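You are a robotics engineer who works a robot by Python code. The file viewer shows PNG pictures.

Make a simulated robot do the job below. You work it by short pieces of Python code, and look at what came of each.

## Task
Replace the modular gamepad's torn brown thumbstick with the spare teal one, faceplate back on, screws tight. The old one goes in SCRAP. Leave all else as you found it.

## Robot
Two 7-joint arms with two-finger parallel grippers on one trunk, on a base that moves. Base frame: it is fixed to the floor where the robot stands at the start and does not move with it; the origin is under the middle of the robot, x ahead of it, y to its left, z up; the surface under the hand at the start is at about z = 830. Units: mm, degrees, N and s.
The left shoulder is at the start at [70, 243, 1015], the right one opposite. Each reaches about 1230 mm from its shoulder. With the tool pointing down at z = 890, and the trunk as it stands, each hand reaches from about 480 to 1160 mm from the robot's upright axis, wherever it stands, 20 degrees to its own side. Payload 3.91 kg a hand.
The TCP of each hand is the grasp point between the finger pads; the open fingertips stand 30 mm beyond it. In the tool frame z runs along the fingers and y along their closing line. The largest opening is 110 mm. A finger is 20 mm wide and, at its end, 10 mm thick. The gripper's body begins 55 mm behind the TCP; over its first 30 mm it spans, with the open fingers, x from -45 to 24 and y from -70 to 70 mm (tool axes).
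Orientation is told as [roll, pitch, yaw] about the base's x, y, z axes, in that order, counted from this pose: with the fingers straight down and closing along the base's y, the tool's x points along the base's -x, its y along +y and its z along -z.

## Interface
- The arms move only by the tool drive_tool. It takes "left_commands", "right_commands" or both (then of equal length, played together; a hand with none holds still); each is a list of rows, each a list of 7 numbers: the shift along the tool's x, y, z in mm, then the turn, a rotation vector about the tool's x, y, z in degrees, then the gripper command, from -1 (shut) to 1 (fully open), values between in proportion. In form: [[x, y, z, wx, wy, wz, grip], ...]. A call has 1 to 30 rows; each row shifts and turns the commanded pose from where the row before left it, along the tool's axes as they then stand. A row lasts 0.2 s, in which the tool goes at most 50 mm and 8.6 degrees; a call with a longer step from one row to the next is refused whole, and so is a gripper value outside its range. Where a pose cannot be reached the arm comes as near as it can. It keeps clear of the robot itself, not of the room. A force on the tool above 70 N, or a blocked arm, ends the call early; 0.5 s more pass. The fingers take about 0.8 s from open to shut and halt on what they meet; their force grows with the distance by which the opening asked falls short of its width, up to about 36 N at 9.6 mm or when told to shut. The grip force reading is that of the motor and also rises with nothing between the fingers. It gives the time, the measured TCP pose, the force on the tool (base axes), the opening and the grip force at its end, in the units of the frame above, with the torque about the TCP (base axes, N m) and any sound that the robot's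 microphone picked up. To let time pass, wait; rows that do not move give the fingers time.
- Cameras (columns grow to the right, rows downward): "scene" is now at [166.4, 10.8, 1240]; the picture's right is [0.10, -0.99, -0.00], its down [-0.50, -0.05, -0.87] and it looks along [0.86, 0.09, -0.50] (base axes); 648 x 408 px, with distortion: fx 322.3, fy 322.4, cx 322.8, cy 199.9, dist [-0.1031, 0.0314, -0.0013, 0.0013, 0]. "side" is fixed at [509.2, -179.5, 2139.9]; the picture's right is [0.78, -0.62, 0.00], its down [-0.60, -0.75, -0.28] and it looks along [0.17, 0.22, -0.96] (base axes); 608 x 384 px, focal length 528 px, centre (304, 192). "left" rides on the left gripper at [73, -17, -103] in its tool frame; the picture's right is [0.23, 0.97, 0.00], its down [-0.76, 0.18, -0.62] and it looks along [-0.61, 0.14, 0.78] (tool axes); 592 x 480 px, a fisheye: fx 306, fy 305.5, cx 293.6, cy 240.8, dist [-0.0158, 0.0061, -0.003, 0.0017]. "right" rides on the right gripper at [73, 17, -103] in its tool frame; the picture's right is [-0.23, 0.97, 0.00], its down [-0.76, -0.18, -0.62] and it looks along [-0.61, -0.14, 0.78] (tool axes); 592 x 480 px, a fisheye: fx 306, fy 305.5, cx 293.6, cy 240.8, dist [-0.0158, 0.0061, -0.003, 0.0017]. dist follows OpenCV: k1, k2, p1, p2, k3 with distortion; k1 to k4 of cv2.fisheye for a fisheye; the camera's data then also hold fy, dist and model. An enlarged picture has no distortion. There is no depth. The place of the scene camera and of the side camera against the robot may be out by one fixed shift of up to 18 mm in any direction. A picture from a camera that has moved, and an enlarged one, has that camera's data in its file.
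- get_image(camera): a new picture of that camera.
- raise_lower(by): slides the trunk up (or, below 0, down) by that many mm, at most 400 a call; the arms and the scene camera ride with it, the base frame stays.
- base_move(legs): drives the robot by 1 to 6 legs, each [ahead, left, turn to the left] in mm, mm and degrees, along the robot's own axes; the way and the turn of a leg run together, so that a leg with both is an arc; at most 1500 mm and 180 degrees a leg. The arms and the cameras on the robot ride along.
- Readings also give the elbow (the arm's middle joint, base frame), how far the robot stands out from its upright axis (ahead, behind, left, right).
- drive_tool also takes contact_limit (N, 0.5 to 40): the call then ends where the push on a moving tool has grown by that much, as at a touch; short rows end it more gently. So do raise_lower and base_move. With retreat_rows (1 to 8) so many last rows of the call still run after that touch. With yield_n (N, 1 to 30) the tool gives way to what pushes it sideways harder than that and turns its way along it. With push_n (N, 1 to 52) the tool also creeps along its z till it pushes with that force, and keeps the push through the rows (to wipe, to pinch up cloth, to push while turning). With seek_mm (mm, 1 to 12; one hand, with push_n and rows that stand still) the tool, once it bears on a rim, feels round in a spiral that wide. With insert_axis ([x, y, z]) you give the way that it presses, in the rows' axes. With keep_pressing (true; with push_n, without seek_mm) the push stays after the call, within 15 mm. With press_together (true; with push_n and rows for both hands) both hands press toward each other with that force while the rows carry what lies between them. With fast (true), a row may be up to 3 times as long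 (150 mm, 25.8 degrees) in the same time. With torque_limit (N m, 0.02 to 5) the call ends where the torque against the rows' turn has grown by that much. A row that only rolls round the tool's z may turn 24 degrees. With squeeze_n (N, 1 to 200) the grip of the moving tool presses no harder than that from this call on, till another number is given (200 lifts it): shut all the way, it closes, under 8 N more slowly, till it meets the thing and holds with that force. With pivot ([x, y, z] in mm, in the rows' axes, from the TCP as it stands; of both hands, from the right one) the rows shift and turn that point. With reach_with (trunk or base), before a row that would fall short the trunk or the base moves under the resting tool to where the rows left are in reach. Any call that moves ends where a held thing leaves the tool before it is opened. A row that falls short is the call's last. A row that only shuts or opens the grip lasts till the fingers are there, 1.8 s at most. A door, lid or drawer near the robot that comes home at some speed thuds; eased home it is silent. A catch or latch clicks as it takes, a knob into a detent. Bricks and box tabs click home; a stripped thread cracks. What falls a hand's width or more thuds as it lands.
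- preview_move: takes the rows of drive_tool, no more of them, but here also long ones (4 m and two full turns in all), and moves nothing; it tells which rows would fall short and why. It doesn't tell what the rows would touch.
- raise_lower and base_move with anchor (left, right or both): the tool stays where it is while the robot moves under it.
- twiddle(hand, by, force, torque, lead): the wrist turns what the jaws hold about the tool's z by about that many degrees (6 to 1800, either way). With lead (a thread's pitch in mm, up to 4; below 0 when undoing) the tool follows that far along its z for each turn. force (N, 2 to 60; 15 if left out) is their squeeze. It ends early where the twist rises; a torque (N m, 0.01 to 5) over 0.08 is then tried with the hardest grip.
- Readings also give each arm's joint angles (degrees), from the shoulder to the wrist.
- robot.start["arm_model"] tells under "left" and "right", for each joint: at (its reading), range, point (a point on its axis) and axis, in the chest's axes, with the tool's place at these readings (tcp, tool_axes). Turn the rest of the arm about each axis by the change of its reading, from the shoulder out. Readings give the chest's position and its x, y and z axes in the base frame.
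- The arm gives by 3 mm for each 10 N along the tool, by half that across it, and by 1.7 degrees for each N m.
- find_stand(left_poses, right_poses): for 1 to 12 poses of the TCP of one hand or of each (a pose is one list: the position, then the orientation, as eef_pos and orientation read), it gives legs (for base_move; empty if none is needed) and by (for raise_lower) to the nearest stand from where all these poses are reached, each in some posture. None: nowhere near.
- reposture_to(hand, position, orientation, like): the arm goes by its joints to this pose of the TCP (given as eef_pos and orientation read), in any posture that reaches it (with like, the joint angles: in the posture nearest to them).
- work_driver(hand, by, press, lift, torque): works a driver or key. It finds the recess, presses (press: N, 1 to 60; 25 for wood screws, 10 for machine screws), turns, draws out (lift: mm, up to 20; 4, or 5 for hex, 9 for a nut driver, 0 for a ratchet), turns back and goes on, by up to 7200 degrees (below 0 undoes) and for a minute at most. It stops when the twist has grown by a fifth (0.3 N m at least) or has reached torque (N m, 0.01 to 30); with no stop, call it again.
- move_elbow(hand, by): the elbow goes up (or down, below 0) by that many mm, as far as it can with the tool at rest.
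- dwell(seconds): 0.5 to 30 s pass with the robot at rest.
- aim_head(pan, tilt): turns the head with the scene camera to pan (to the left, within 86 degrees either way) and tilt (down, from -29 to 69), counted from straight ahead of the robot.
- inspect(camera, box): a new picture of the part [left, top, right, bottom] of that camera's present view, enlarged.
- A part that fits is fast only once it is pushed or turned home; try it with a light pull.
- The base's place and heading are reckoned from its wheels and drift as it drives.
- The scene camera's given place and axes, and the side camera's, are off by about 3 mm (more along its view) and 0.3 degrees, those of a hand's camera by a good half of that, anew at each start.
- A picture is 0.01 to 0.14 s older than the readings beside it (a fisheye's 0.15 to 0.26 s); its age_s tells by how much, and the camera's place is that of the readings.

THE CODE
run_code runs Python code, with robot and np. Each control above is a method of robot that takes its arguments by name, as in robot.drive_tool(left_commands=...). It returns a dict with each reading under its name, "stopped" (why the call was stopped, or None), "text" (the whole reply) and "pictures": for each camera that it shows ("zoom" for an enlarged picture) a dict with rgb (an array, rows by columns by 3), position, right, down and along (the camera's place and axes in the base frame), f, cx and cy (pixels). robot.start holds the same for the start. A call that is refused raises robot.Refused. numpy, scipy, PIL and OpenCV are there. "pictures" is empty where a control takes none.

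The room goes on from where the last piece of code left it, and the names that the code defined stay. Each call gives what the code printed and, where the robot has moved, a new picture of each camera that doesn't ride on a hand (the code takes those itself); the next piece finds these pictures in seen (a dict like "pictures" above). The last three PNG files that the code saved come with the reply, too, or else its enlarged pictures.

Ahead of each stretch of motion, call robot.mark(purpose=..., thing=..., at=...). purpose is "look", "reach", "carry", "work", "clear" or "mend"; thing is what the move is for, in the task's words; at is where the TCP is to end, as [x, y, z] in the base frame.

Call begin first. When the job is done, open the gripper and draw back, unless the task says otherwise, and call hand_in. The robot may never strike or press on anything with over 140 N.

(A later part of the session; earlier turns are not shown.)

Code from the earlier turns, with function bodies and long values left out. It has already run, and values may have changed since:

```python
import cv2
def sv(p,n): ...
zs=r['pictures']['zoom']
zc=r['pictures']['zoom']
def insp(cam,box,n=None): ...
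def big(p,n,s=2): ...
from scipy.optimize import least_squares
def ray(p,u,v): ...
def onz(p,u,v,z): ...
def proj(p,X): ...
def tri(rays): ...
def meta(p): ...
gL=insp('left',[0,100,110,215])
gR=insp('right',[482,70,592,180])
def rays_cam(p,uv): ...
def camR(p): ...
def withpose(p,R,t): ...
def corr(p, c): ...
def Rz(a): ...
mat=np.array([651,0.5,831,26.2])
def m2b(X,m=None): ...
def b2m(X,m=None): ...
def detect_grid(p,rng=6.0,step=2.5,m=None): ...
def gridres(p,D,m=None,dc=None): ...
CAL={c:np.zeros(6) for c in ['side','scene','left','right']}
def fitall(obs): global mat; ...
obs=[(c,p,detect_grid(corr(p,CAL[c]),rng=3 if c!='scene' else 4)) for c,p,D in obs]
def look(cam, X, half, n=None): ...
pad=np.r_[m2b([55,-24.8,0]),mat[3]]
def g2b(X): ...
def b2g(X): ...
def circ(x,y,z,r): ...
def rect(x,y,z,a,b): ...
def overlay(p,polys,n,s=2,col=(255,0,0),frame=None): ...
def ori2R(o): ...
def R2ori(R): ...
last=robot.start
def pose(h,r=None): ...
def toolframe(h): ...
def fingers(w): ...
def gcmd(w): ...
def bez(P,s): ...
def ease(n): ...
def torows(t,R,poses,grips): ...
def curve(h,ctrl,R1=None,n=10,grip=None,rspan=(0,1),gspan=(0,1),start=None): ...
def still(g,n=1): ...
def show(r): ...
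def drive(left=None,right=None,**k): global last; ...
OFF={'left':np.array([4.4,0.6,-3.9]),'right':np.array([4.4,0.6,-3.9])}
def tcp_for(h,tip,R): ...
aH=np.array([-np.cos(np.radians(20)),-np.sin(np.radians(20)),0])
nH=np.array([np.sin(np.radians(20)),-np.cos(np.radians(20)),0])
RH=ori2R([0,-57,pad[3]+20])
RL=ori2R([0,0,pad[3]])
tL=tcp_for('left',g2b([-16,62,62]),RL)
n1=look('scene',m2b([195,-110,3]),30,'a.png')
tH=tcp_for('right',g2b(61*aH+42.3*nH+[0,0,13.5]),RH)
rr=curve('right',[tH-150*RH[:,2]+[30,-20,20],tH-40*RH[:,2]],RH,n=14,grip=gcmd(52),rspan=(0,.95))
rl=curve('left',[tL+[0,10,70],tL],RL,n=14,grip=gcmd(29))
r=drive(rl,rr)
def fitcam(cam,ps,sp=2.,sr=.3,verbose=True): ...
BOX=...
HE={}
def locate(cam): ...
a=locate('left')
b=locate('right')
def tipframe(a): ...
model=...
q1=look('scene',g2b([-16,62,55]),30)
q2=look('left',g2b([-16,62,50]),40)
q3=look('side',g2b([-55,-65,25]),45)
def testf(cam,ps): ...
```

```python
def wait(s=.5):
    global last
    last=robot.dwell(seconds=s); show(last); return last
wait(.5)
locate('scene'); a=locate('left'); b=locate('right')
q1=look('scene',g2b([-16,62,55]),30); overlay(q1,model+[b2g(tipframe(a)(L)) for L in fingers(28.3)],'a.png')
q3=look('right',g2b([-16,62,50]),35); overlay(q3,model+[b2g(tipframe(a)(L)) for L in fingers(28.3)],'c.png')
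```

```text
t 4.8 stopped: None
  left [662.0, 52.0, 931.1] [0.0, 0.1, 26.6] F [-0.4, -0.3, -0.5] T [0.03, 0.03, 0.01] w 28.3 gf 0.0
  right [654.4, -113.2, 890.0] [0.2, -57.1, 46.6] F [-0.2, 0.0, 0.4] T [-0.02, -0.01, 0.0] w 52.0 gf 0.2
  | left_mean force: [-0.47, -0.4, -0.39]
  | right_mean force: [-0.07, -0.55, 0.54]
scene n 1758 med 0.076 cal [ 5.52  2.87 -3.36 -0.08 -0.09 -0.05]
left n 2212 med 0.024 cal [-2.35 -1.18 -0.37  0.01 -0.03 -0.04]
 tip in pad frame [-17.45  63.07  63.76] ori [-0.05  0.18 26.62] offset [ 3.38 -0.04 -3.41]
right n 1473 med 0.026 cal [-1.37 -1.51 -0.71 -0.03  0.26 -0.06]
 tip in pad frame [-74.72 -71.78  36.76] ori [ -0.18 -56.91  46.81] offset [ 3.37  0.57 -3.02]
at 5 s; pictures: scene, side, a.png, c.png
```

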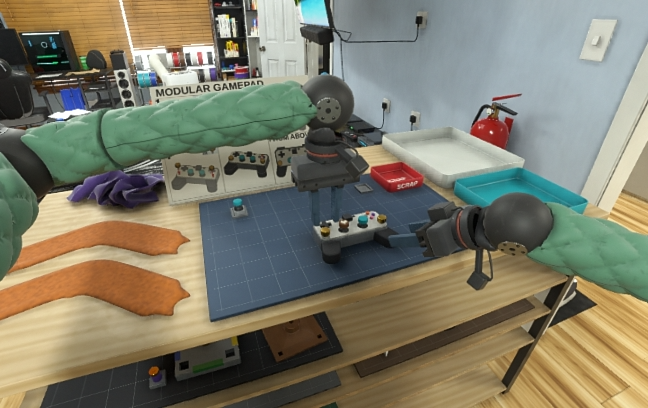

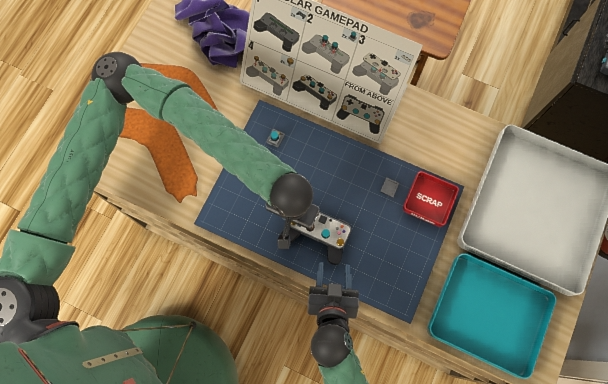

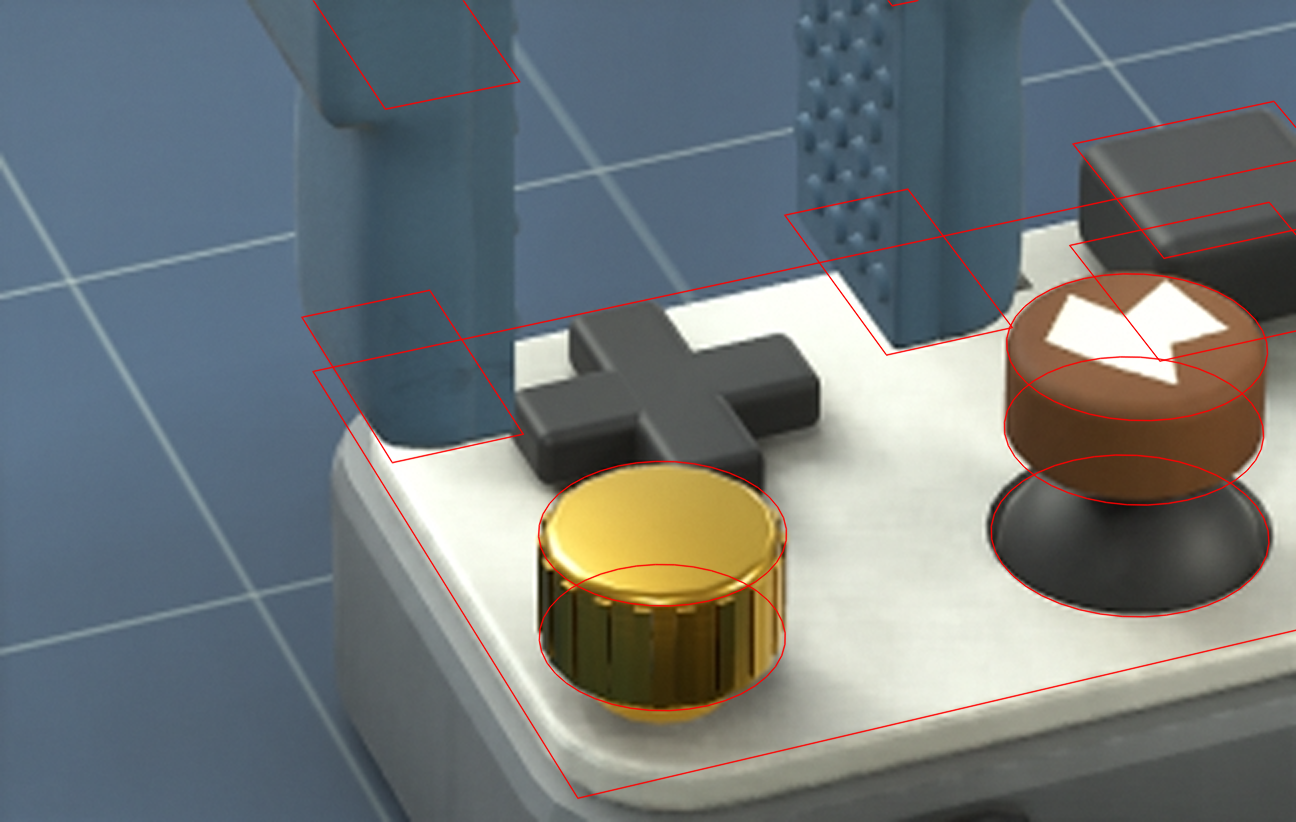

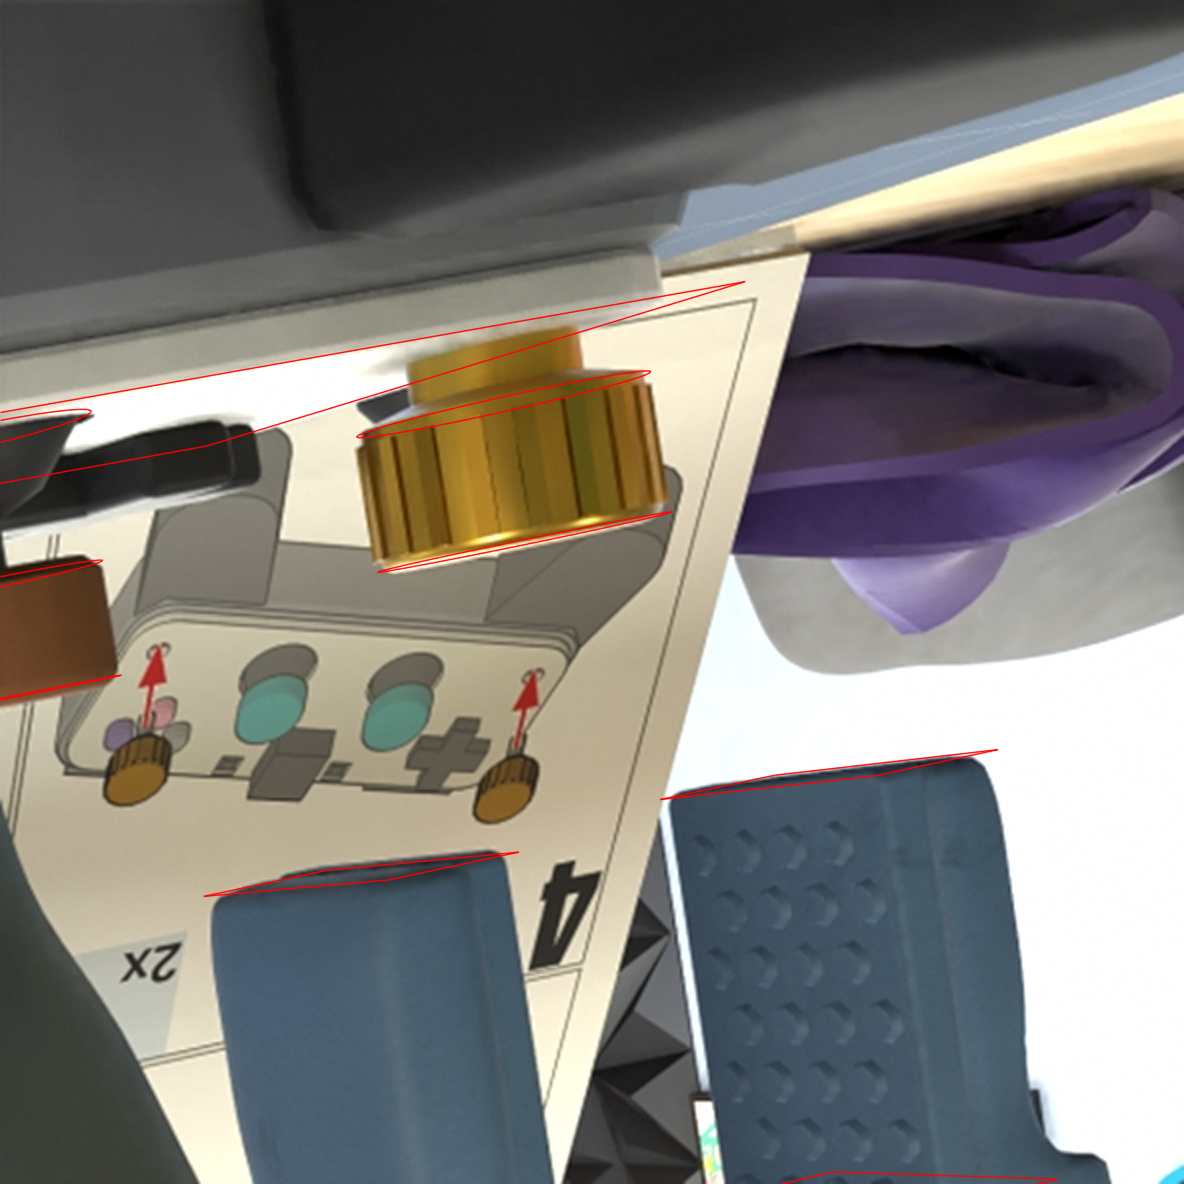

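```python
def rel(h,d,n=4,grip=None,dR=None,hold=0):
    t,R=pose(h); rows=curve(h,[t+np.array(d,float)],None if dR is None else dR@R,n=n,grip=grip)
    return rows+still(rows[-1][6],hold)
d=g2b(60*aH+42.5*nH+[0,0,13.5])-b[0]; print(d, pose('right')[0]+d)
robot.mark(purpose='reach',thing="gamepad's right handle",at=list(pose('right')[0]+d))
r=drive(right=rel('right',d,5)+still(-1,1)+still(-1,2),squeeze_n=30)
locate('scene'); a=locate('left'); b=locate('right')
q1=look('scene',g2b([-16,0,30]),70); overlay(q1,model,'a.png')
q2=look('left',g2b([-16,45,35]),45); overlay(q2,model,'b.png')
q3=look('side',g2b([-35,-55,25]),45); overlay(q3,model,'c.png')
```

```text
[ 24.24  24.92 -23.26] [678.64 -88.28 866.74]
t 7.3 stopped: None
  left [662.1, 52.1, 931.0] [0.0, 0.1, 26.6] F [0.3, 0.3, -0.4] T [0.0, 0.02, -0.01] w 28.3 gf 0.0
  right [679.4, -88.2, 867.6] [-0.1, -57.4, 46.9] F [0.0, 0.3, 0.8] T [-0.07, -0.02, 0.02] w 36.0 gf 28.7
  | left_mean force: [-0.14, -0.11, -0.11]
  | right_mean force: [0.57, -0.43, 0.27]
  | right joints allow a turn about the tool's z of: [190.0, -290.0]
scene n 1660 med 0.074 cal [ 5.48  2.84 -3.37 -0.08 -0.09 -0.05]
left n 2174 med 0.024 cal [-2.22 -1.28 -0.42  0.   -0.04 -0.04]
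 tip in pad frame [-17.42  63.07  63.73] ori [-0.05  0.19 26.62] offset [ 3.3  -0.13 -3.34]
right n 557 med 0.02 cal [-1.43 -2.74 -2.09  0.04  0.19  0.01]
 tip in pad frame [-41.54 -59.94  13.2 ] ori [ -0.46 -57.3   47.11] offset [ 2.57  1.06 -4.31]
at 7 s; pictures: scene, side, a.png, b.png, c.png
```

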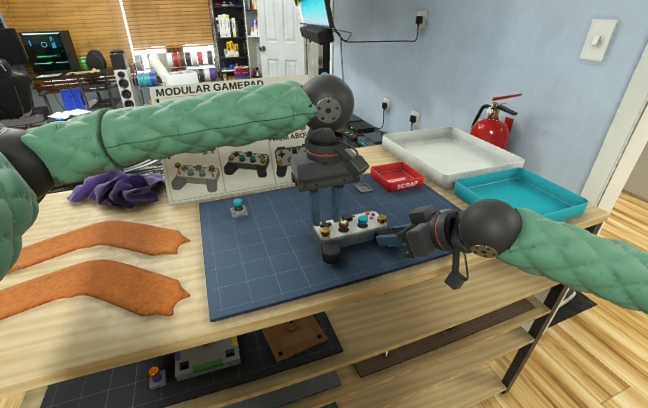

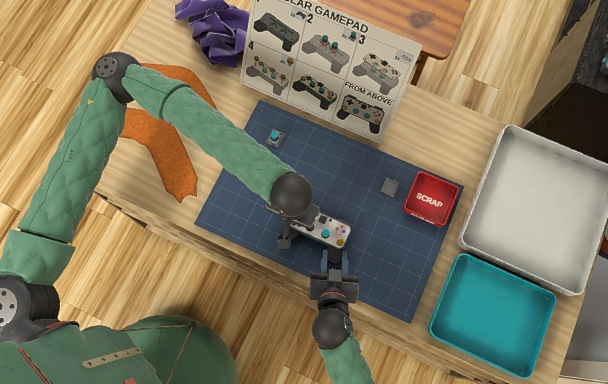

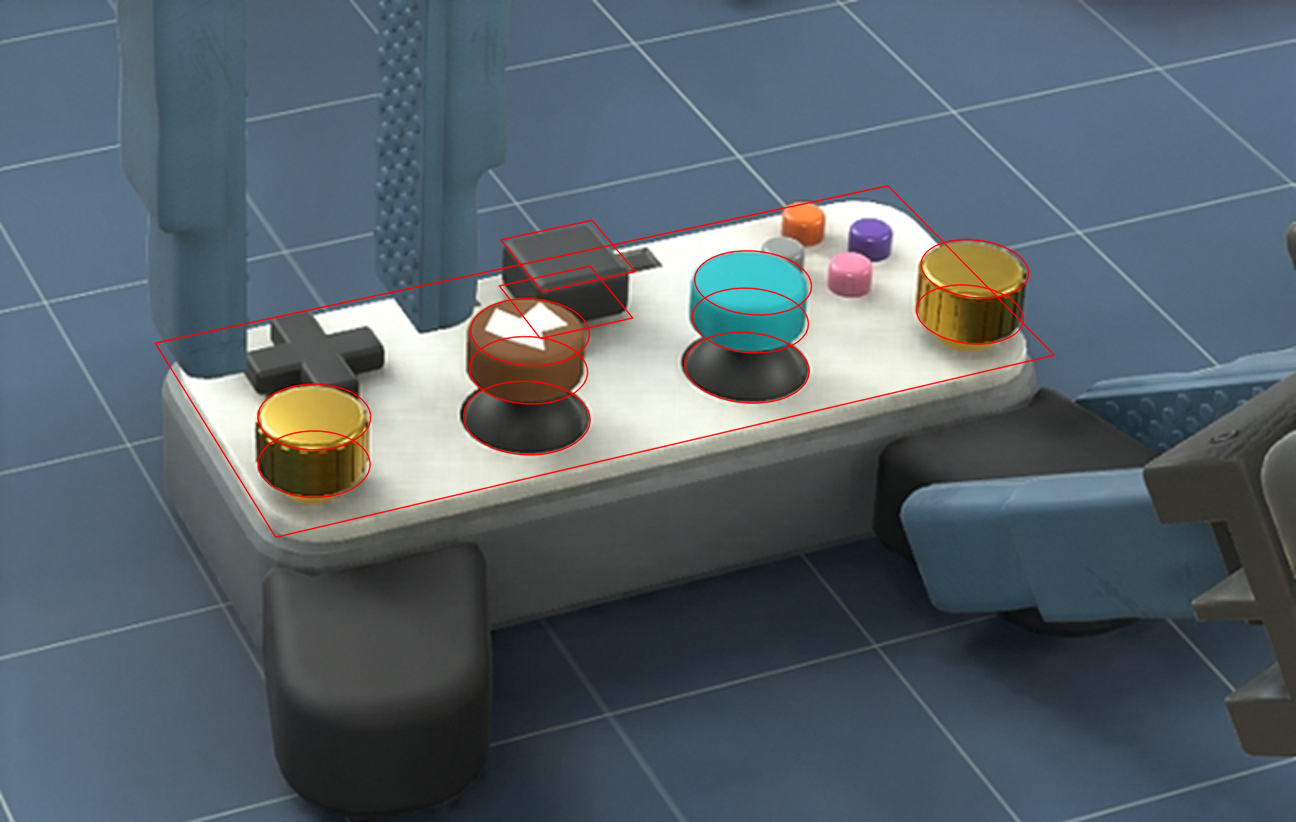

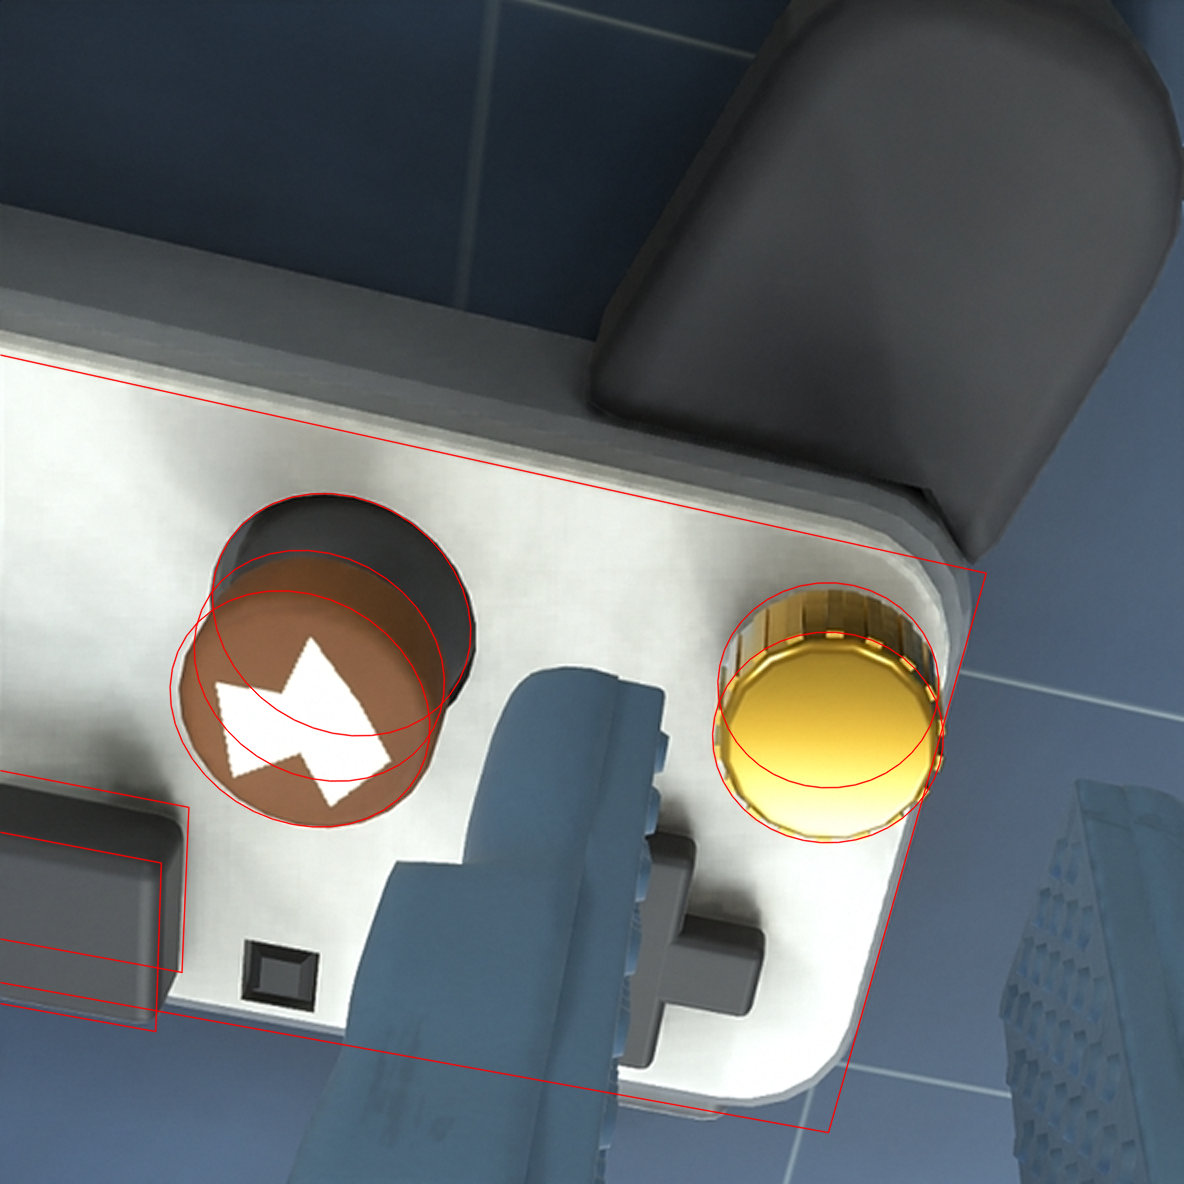

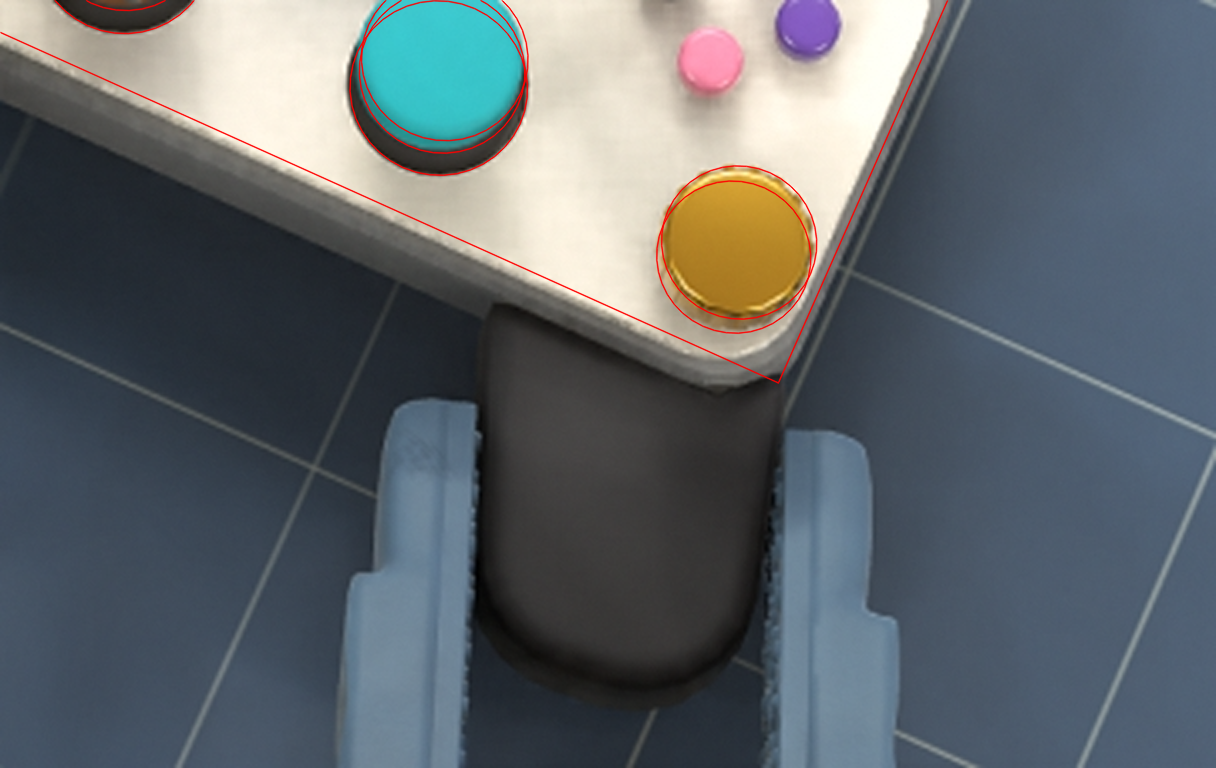

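```python
d=g2b([-16,62.1,35.8])-a[0]; aim=pose('left')[0]+d; print(d,aim)
robot.mark(purpose='reach',thing='left screw',at=list(aim))
r=drive(left=rel('left',d,6,dR=Rz(-32),hold=2))
a=locate('left')
q1=look('scene',g2b([-16,62,40]),30); overlay(q1,model+[b2g(tipframe(a)(L)) for L in fingers(28.3)],'a.png')
q2=look('left',g2b([-16,62,40]),30); overlay(q2,model+[b2g(tipframe(a)(L)) for L in fingers(28.3)],'b.png')
q3=look('right',g2b([-16,62,40]),30); overlay(q3,model+[b2g(tipframe(a)(L)) for L in fingers(28.3)],'c.png')
```

```text
[  1.7   -0.23 -27.93] [663.8   51.87 903.07]
t 9.0 stopped: None
  left [663.7, 50.8, 904.4] [0.3, 0.0, -5.3] F [0.5, -0.6, 0.6] T [-0.03, 0.01, -0.03] w 28.3 gf 0.0
  right [679.6, -88.2, 867.6] [0.0, -57.6, 46.8] F [0.2, 0.8, 0.5] T [-0.04, -0.07, -0.05] w 36.0 gf 28.5
  | left_mean force: [-0.01, -0.35, 0.54]
  | right_mean force: [0.6, 0.1, 0.08]
  | left joints allow a turn about the tool's z of: [240.0, -100.0]
left n 1750 med 0.029 cal [ 0.23 -0.84  0.08  0.03 -0.05 -0.01]
 tip in pad frame [-15.79  62.07  35.57] ori [ 0.07  0.09 -5.19] offset [ 3.55  0.83 -4.9 ]
at 9 s; pictures: scene, side, a.png, b.png, c.png
```

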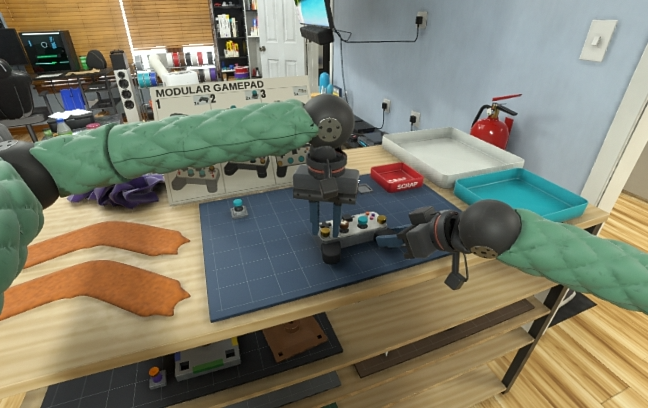

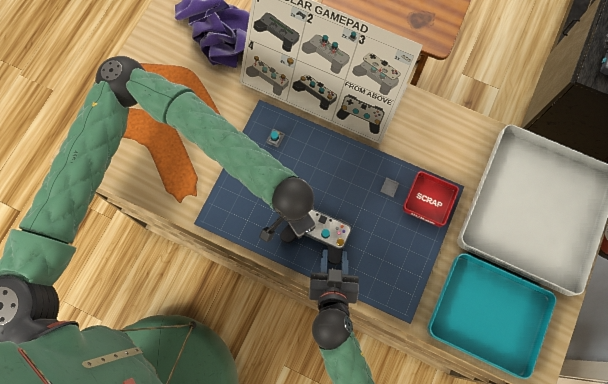

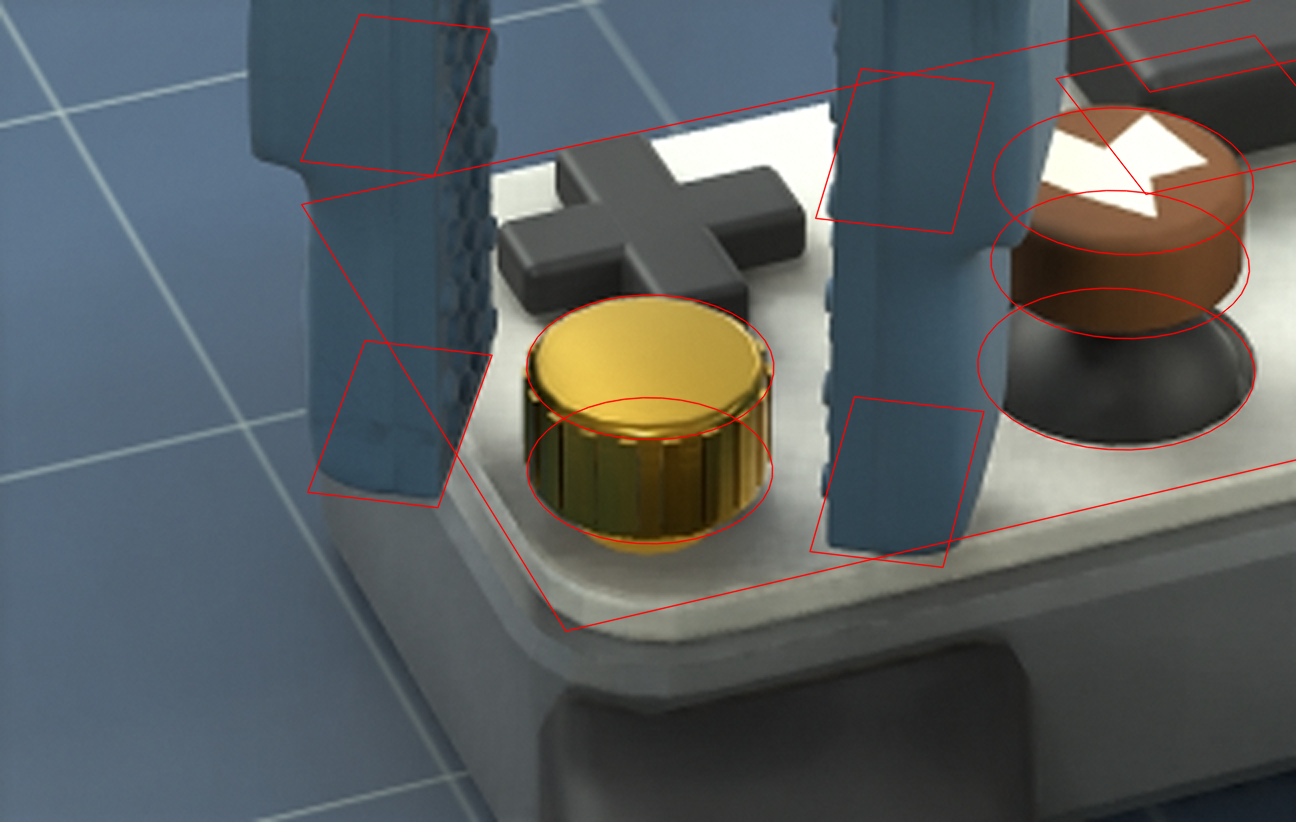

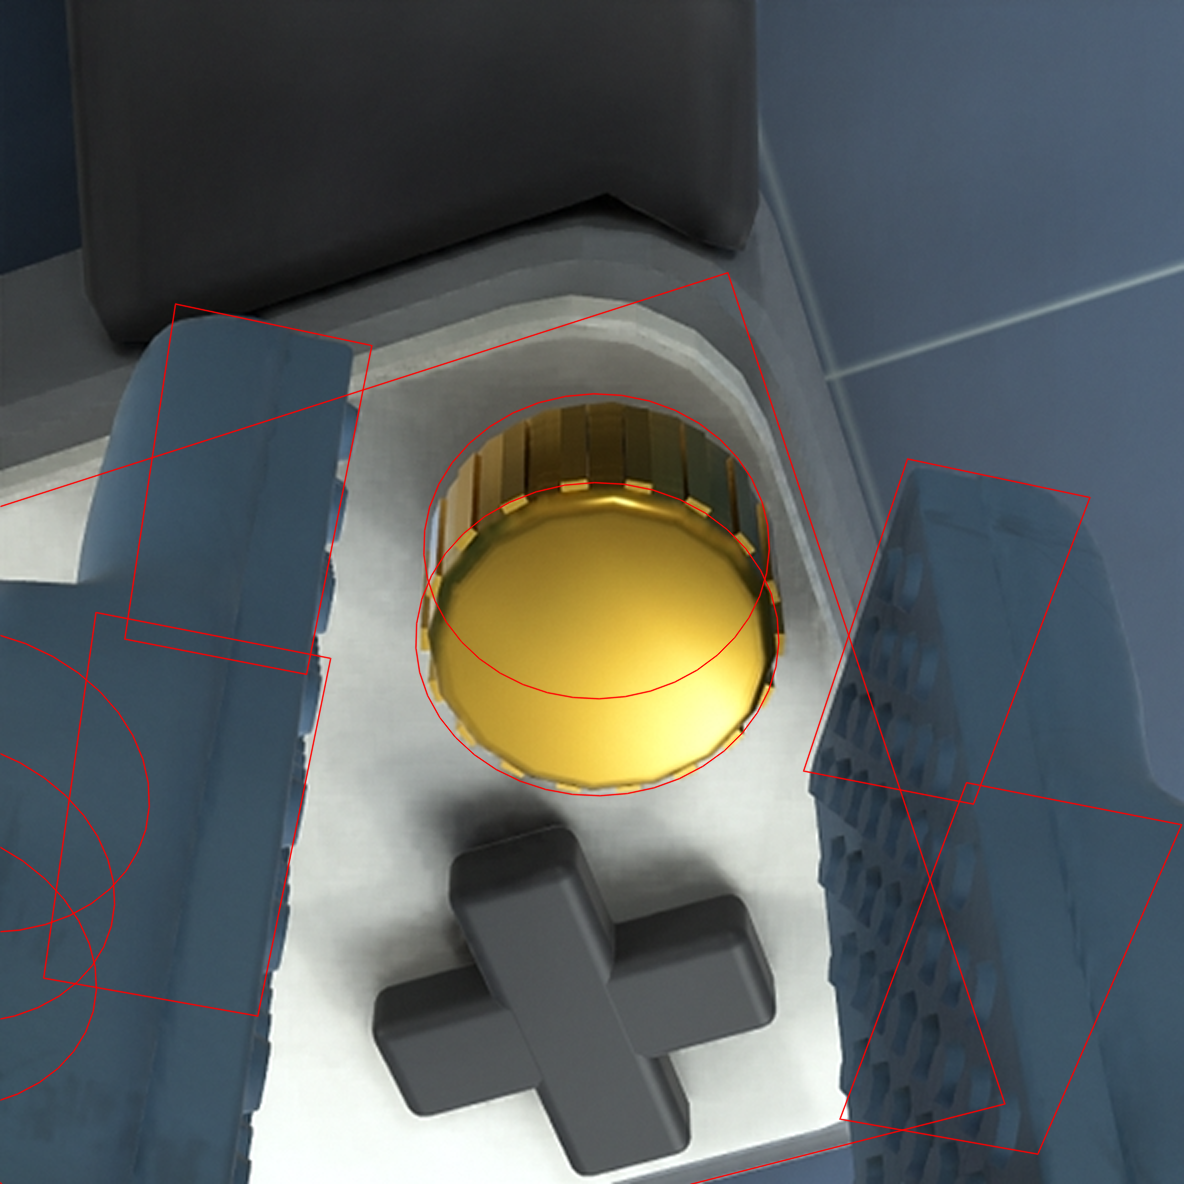

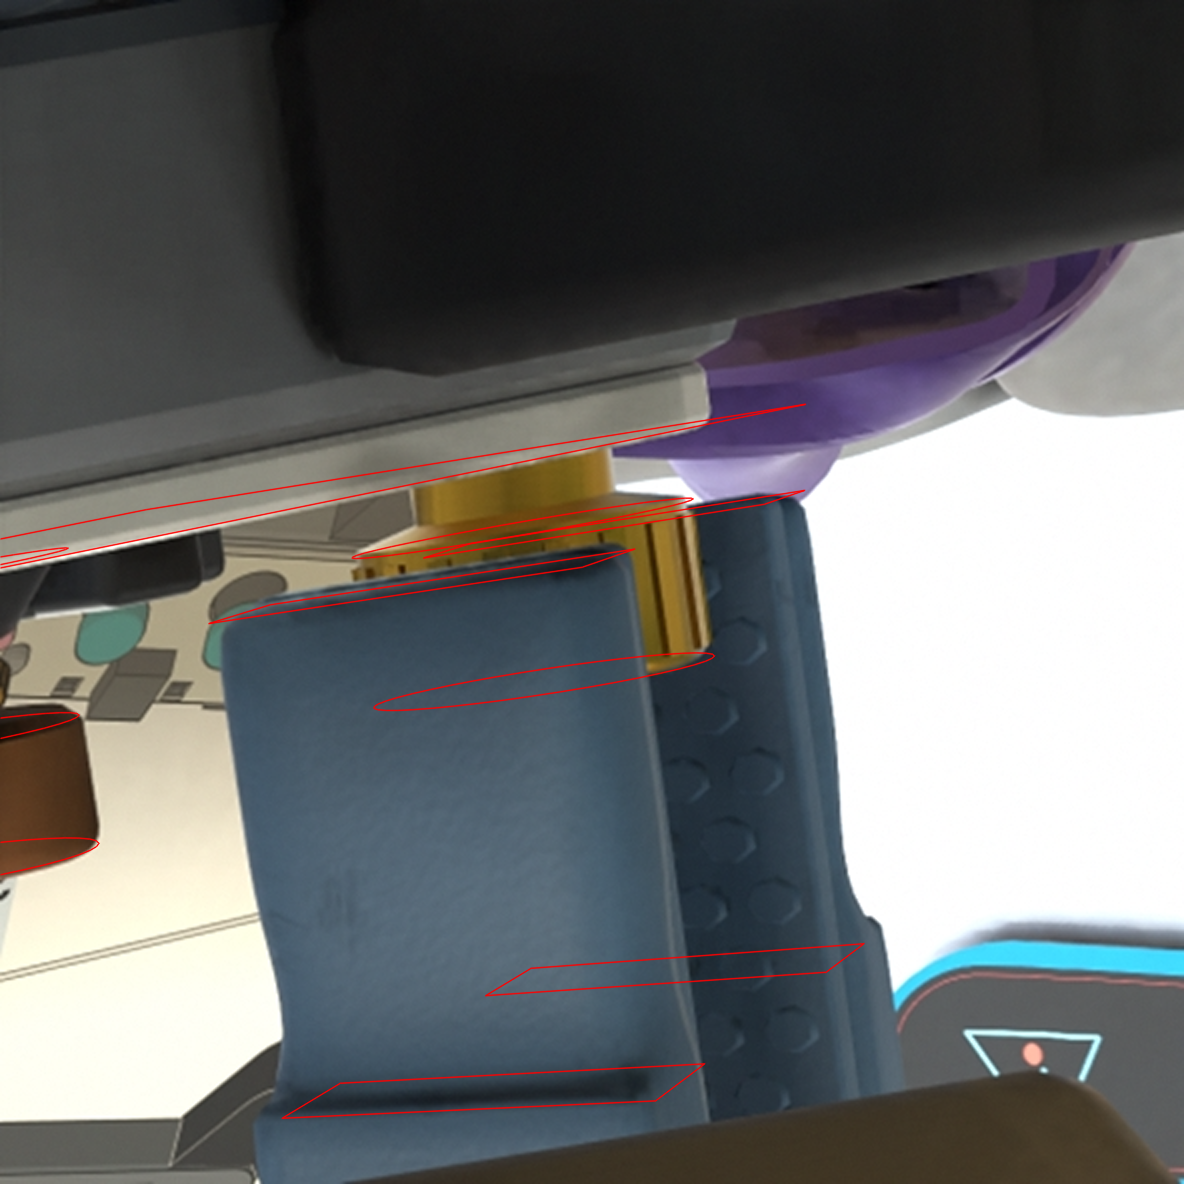

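```python
robot.mark(purpose='work',thing='left screw',at=list(pose('left')[0]))
last=robot.twiddle(hand='left',by=-360,force=25,torque=0.4,lead=-1.0); show(last)
a=locate('left')
def views(X,half=30,fing=True,cams=('scene','left','right'),extra=()):
    global V
    V={}
    for c,n in zip(cams,('a.png','b.png','c.png')):
        V[c]=look(c,g2b(X),half); overlay(V[c],list(extra)+model+([b2g(tipframe(a)(L)) for L in fingers(last['left_grip_width'])[::2]] if fing else []),n)
views([-16,62,40])
```

```text
t 29.6 stopped: None
  left [664.4, 50.9, 906.9] [0.5, 0.1, -5.5] F [0.0, 0.8, 0.0] T [0.01, -0.02, -0.02] w 26.4 gf 0.0
  right [679.1, -88.0, 867.6] [0.2, -57.4, 46.5] F [-0.2, -0.3, 0.0] T [-0.06, -0.08, 0.1] w 35.7 gf 27.9
  | left_mean force: [-0.31, 0.48, -1.13]
  | right_mean force: [-0.17, 0.26, 0.11]
  | fingers rolled: -360.0
  | strokes: 3
left n 1828 med 0.027 cal [ 0.48  0.47  0.69 -0.05  0.05 -0.07]
 tip in pad frame [-16.14  61.94  39.56] ori [ 0.31  0.26 -5.35] offset [ 2.63  0.35 -3.4 ]
at 30 s; pictures: scene, side, a.png, b.png, c.png
```

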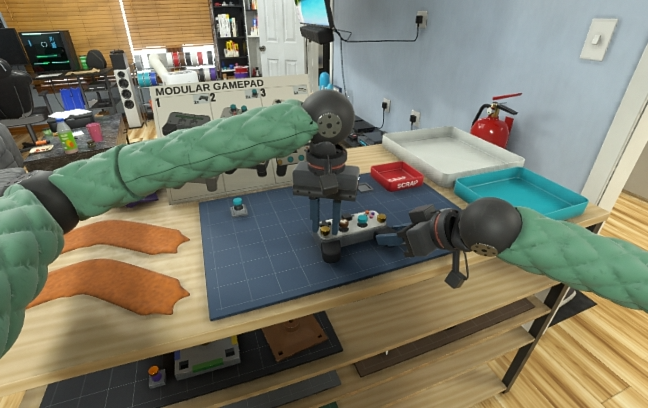

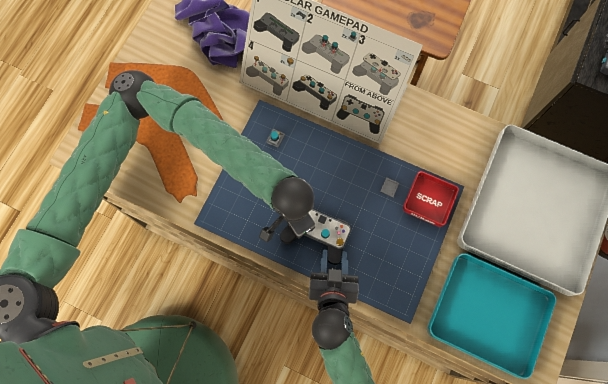

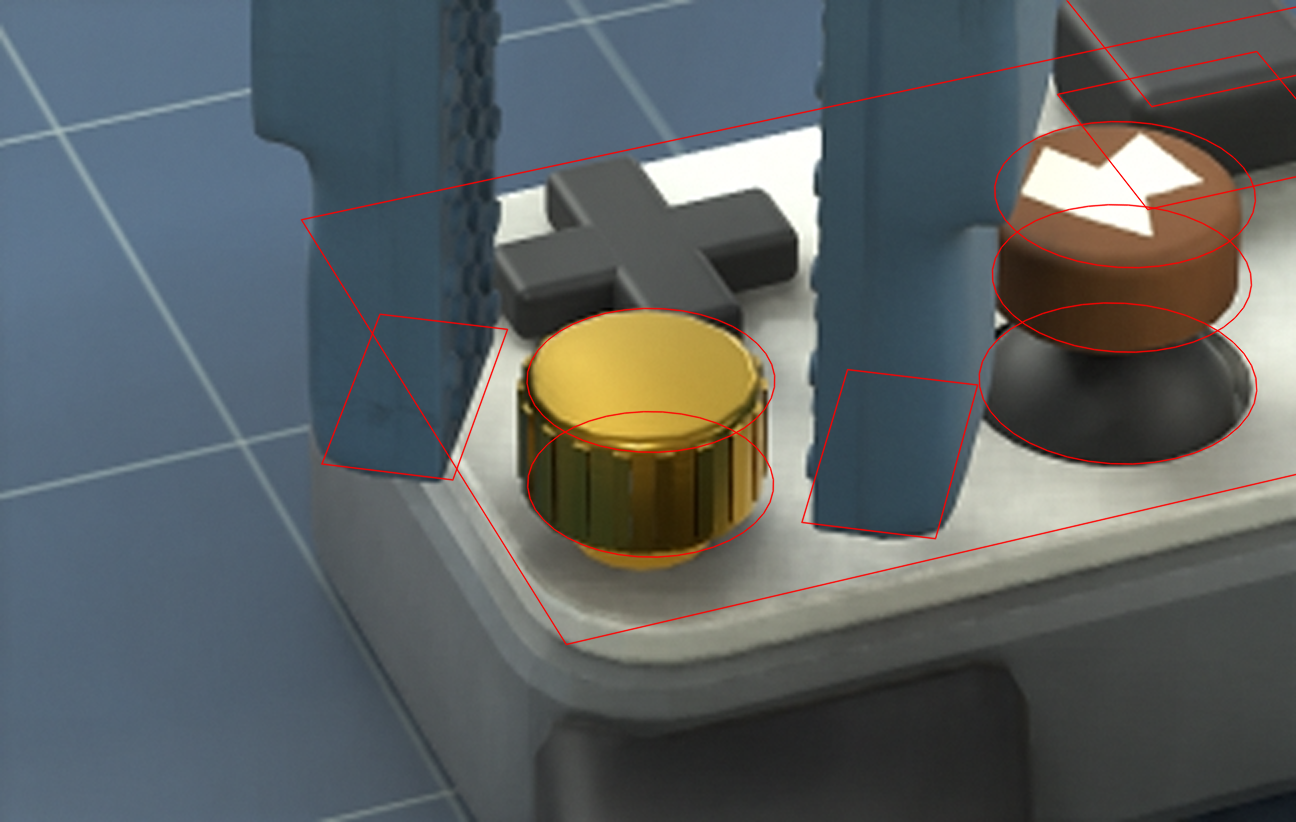

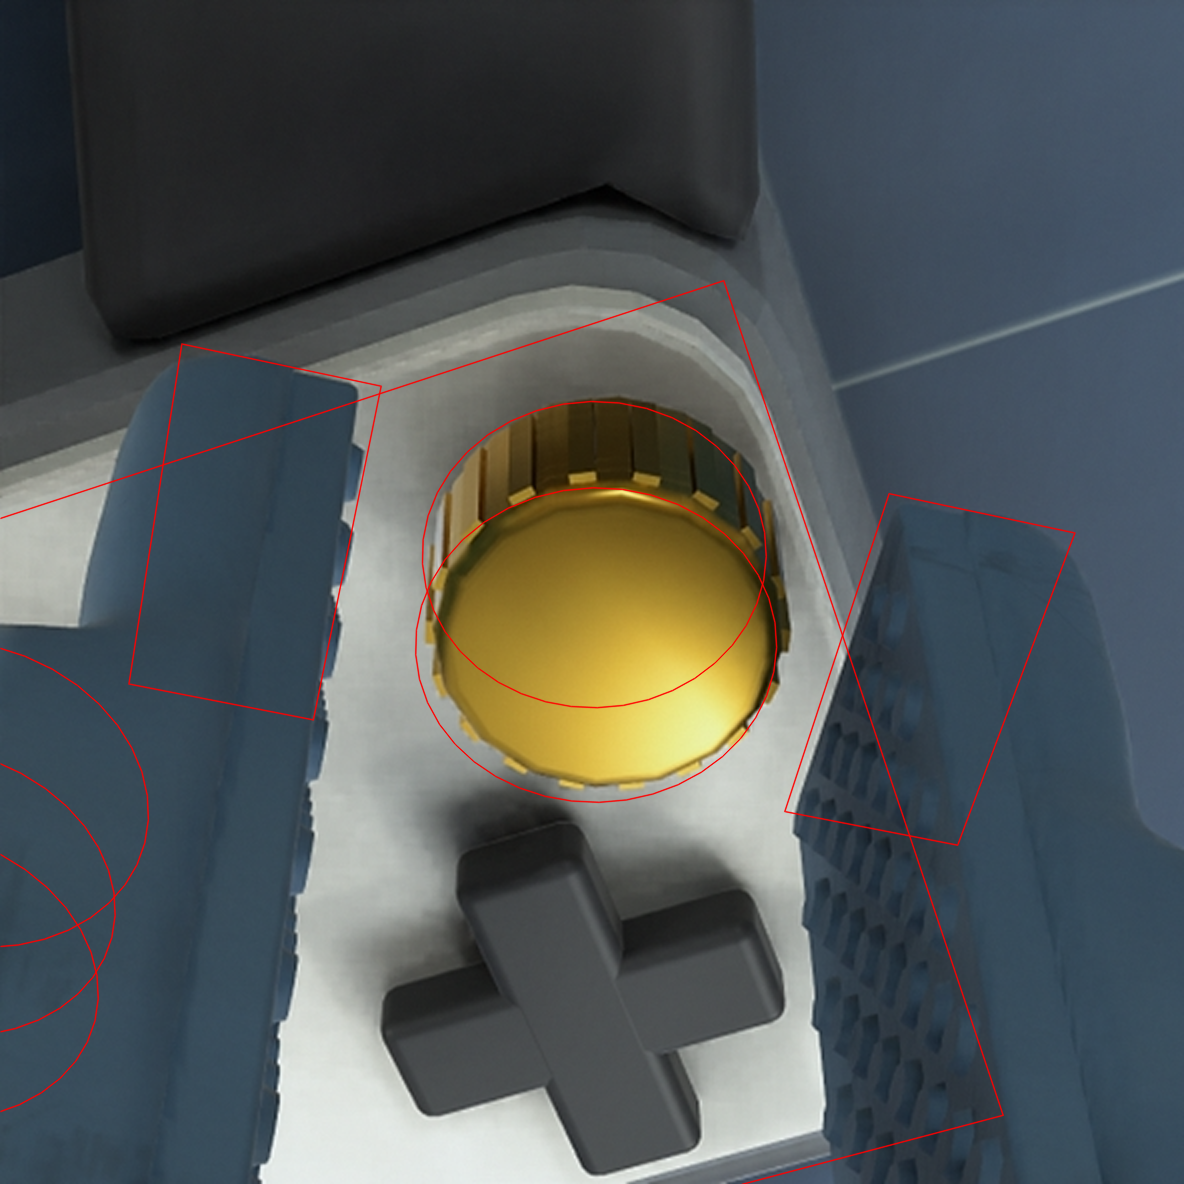

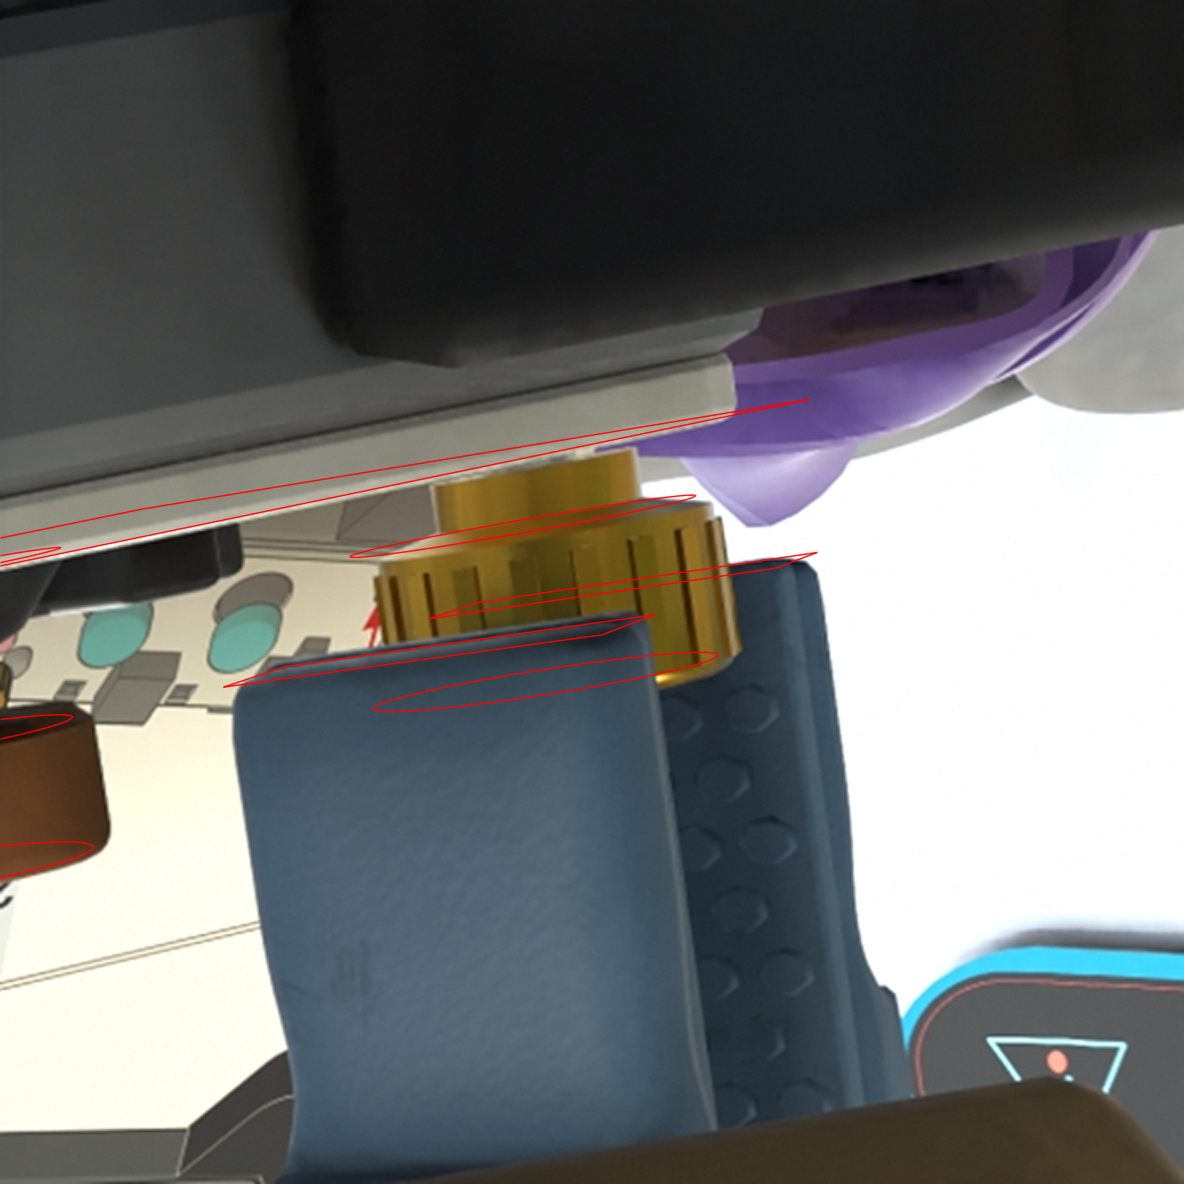

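```python
def snap():
    locate('scene')
    return dict(side=corr(insp('side',[270,190,365,275]),CAL['side']),scene=corr(insp('scene',[305,200,410,270]),CAL['scene']))
ref0=dict(side=corr(zs,CAL['side']),scene=corr(zc,np.array([5.39,2.99,-3.36,-0.07,-0.09,-0.05])))
_c=CAL['scene'].copy(); fitcam('scene',[p for c,p,D in obs if c=='scene']); ref0['scene']=corr(zc,CAL['scene']); CAL['scene']=_c
pad0=pad.copy()
def match(p0,p1,X0,X1,hw=11,sr=14):
    u0=proj(p0,X0)[0]; u1=proj(p1,X1)[0]
    i0=np.floor(u0).astype(int); i1=np.floor(u1).astype(int)
    A=cv2.GaussianBlur(p0['rgb'].astype(np.float32),(0,0),.8); B=cv2.GaussianBlur(p1['rgb'].astype(np.float32),(0,0),.8)
    T=A[i0[1]-hw:i0[1]+hw+1,i0[0]-hw:i0[0]+hw+1]; S=B[i1[1]-hw-sr:i1[1]+hw+sr+1,i1[0]-hw-sr:i1[0]+hw+sr+1]
    if T.shape[:2]!=(2*hw+1,)*2 or S.shape[:2]!=(2*(hw+sr)+1,)*2: return None,0
    M=cv2.matchTemplate(S,T,cv2.TM_CCOEFF_NORMED); j,i=np.unravel_index(M.argmax(),M.shape)
    if min(i,j)==0 or max(i,j)==2*sr: return None,0
    sub=lambda a,b,c: .5*(a-c)/(a-2*b+c)
    return i1+np.array([i-sr+sub(*M[j,i-1:i+2]),j-sr+sub(*M[j-1:j+2,i])])+(u0-i0),M[j,i]
FP=[[23,-50,34],[14,-59,34],[5,-50,34],[14,-41,34],[25,18,29.6],[25,-18,29.6],[14,62,33],[14,38,33],[26,50,33],[-11,21,47.3],[28,9,39],[28,-9,39],[10,-9,35],[-30,38,22],[-30,-38,22],[30,70,29.6],[30,-70,29.6]]
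def track(ref,padref,FP,new=None):
    global pad
    new=new or snap(); M=[]
    for c in ref:
        for X in FP:
            u,s=match(ref[c],new[c],m2b(X,padref),g2b(X))
            if s>.93: M.append((c,X,u))
    def f(x): return np.concatenate([proj(new[c],m2b(X,np.r_[x[:2],pad[2],x[2]]))[0]-u for c,X,u in M])
    s=least_squares(f,pad[[0,1,3]],loss='cauchy',f_scale=.4); pad=np.r_[s.x[:2],pad[2],s.x[2]]
    print('pad',pad,'moved',pad-pad0,'n',[sum(m[0]==c for m in M) for c in ref],'res',np.round(np.median(np.abs(s.fun)),2)); return new
track(ref0,pad0,FP); print(b2g(a[0])); locate('right'); views([-16,62,40])
```

```text
scene n 2111 med 0.072 cal [ 5.36  3.   -3.33 -0.07 -0.08 -0.05]
scene n 1571 med 0.07 cal [ 5.62  2.74 -3.39 -0.09 -0.1  -0.05]
pad [708.6    4.29 833.93  27.07] moved [-0.74  0.79  0.    0.28] n [11, 12] res 0.13
[-15.54  60.98  39.56]
right n 703 med 0.02 cal [-1.42 -2.61 -2.06  0.05  0.16 -0.  ]
 tip in pad frame [-41.64 -60.47  13.08] ori [ -0.05 -57.23  46.72] offset [ 2.62  1.08 -4.42]
at 30 s; pictures: a.png, b.png, c.png
```

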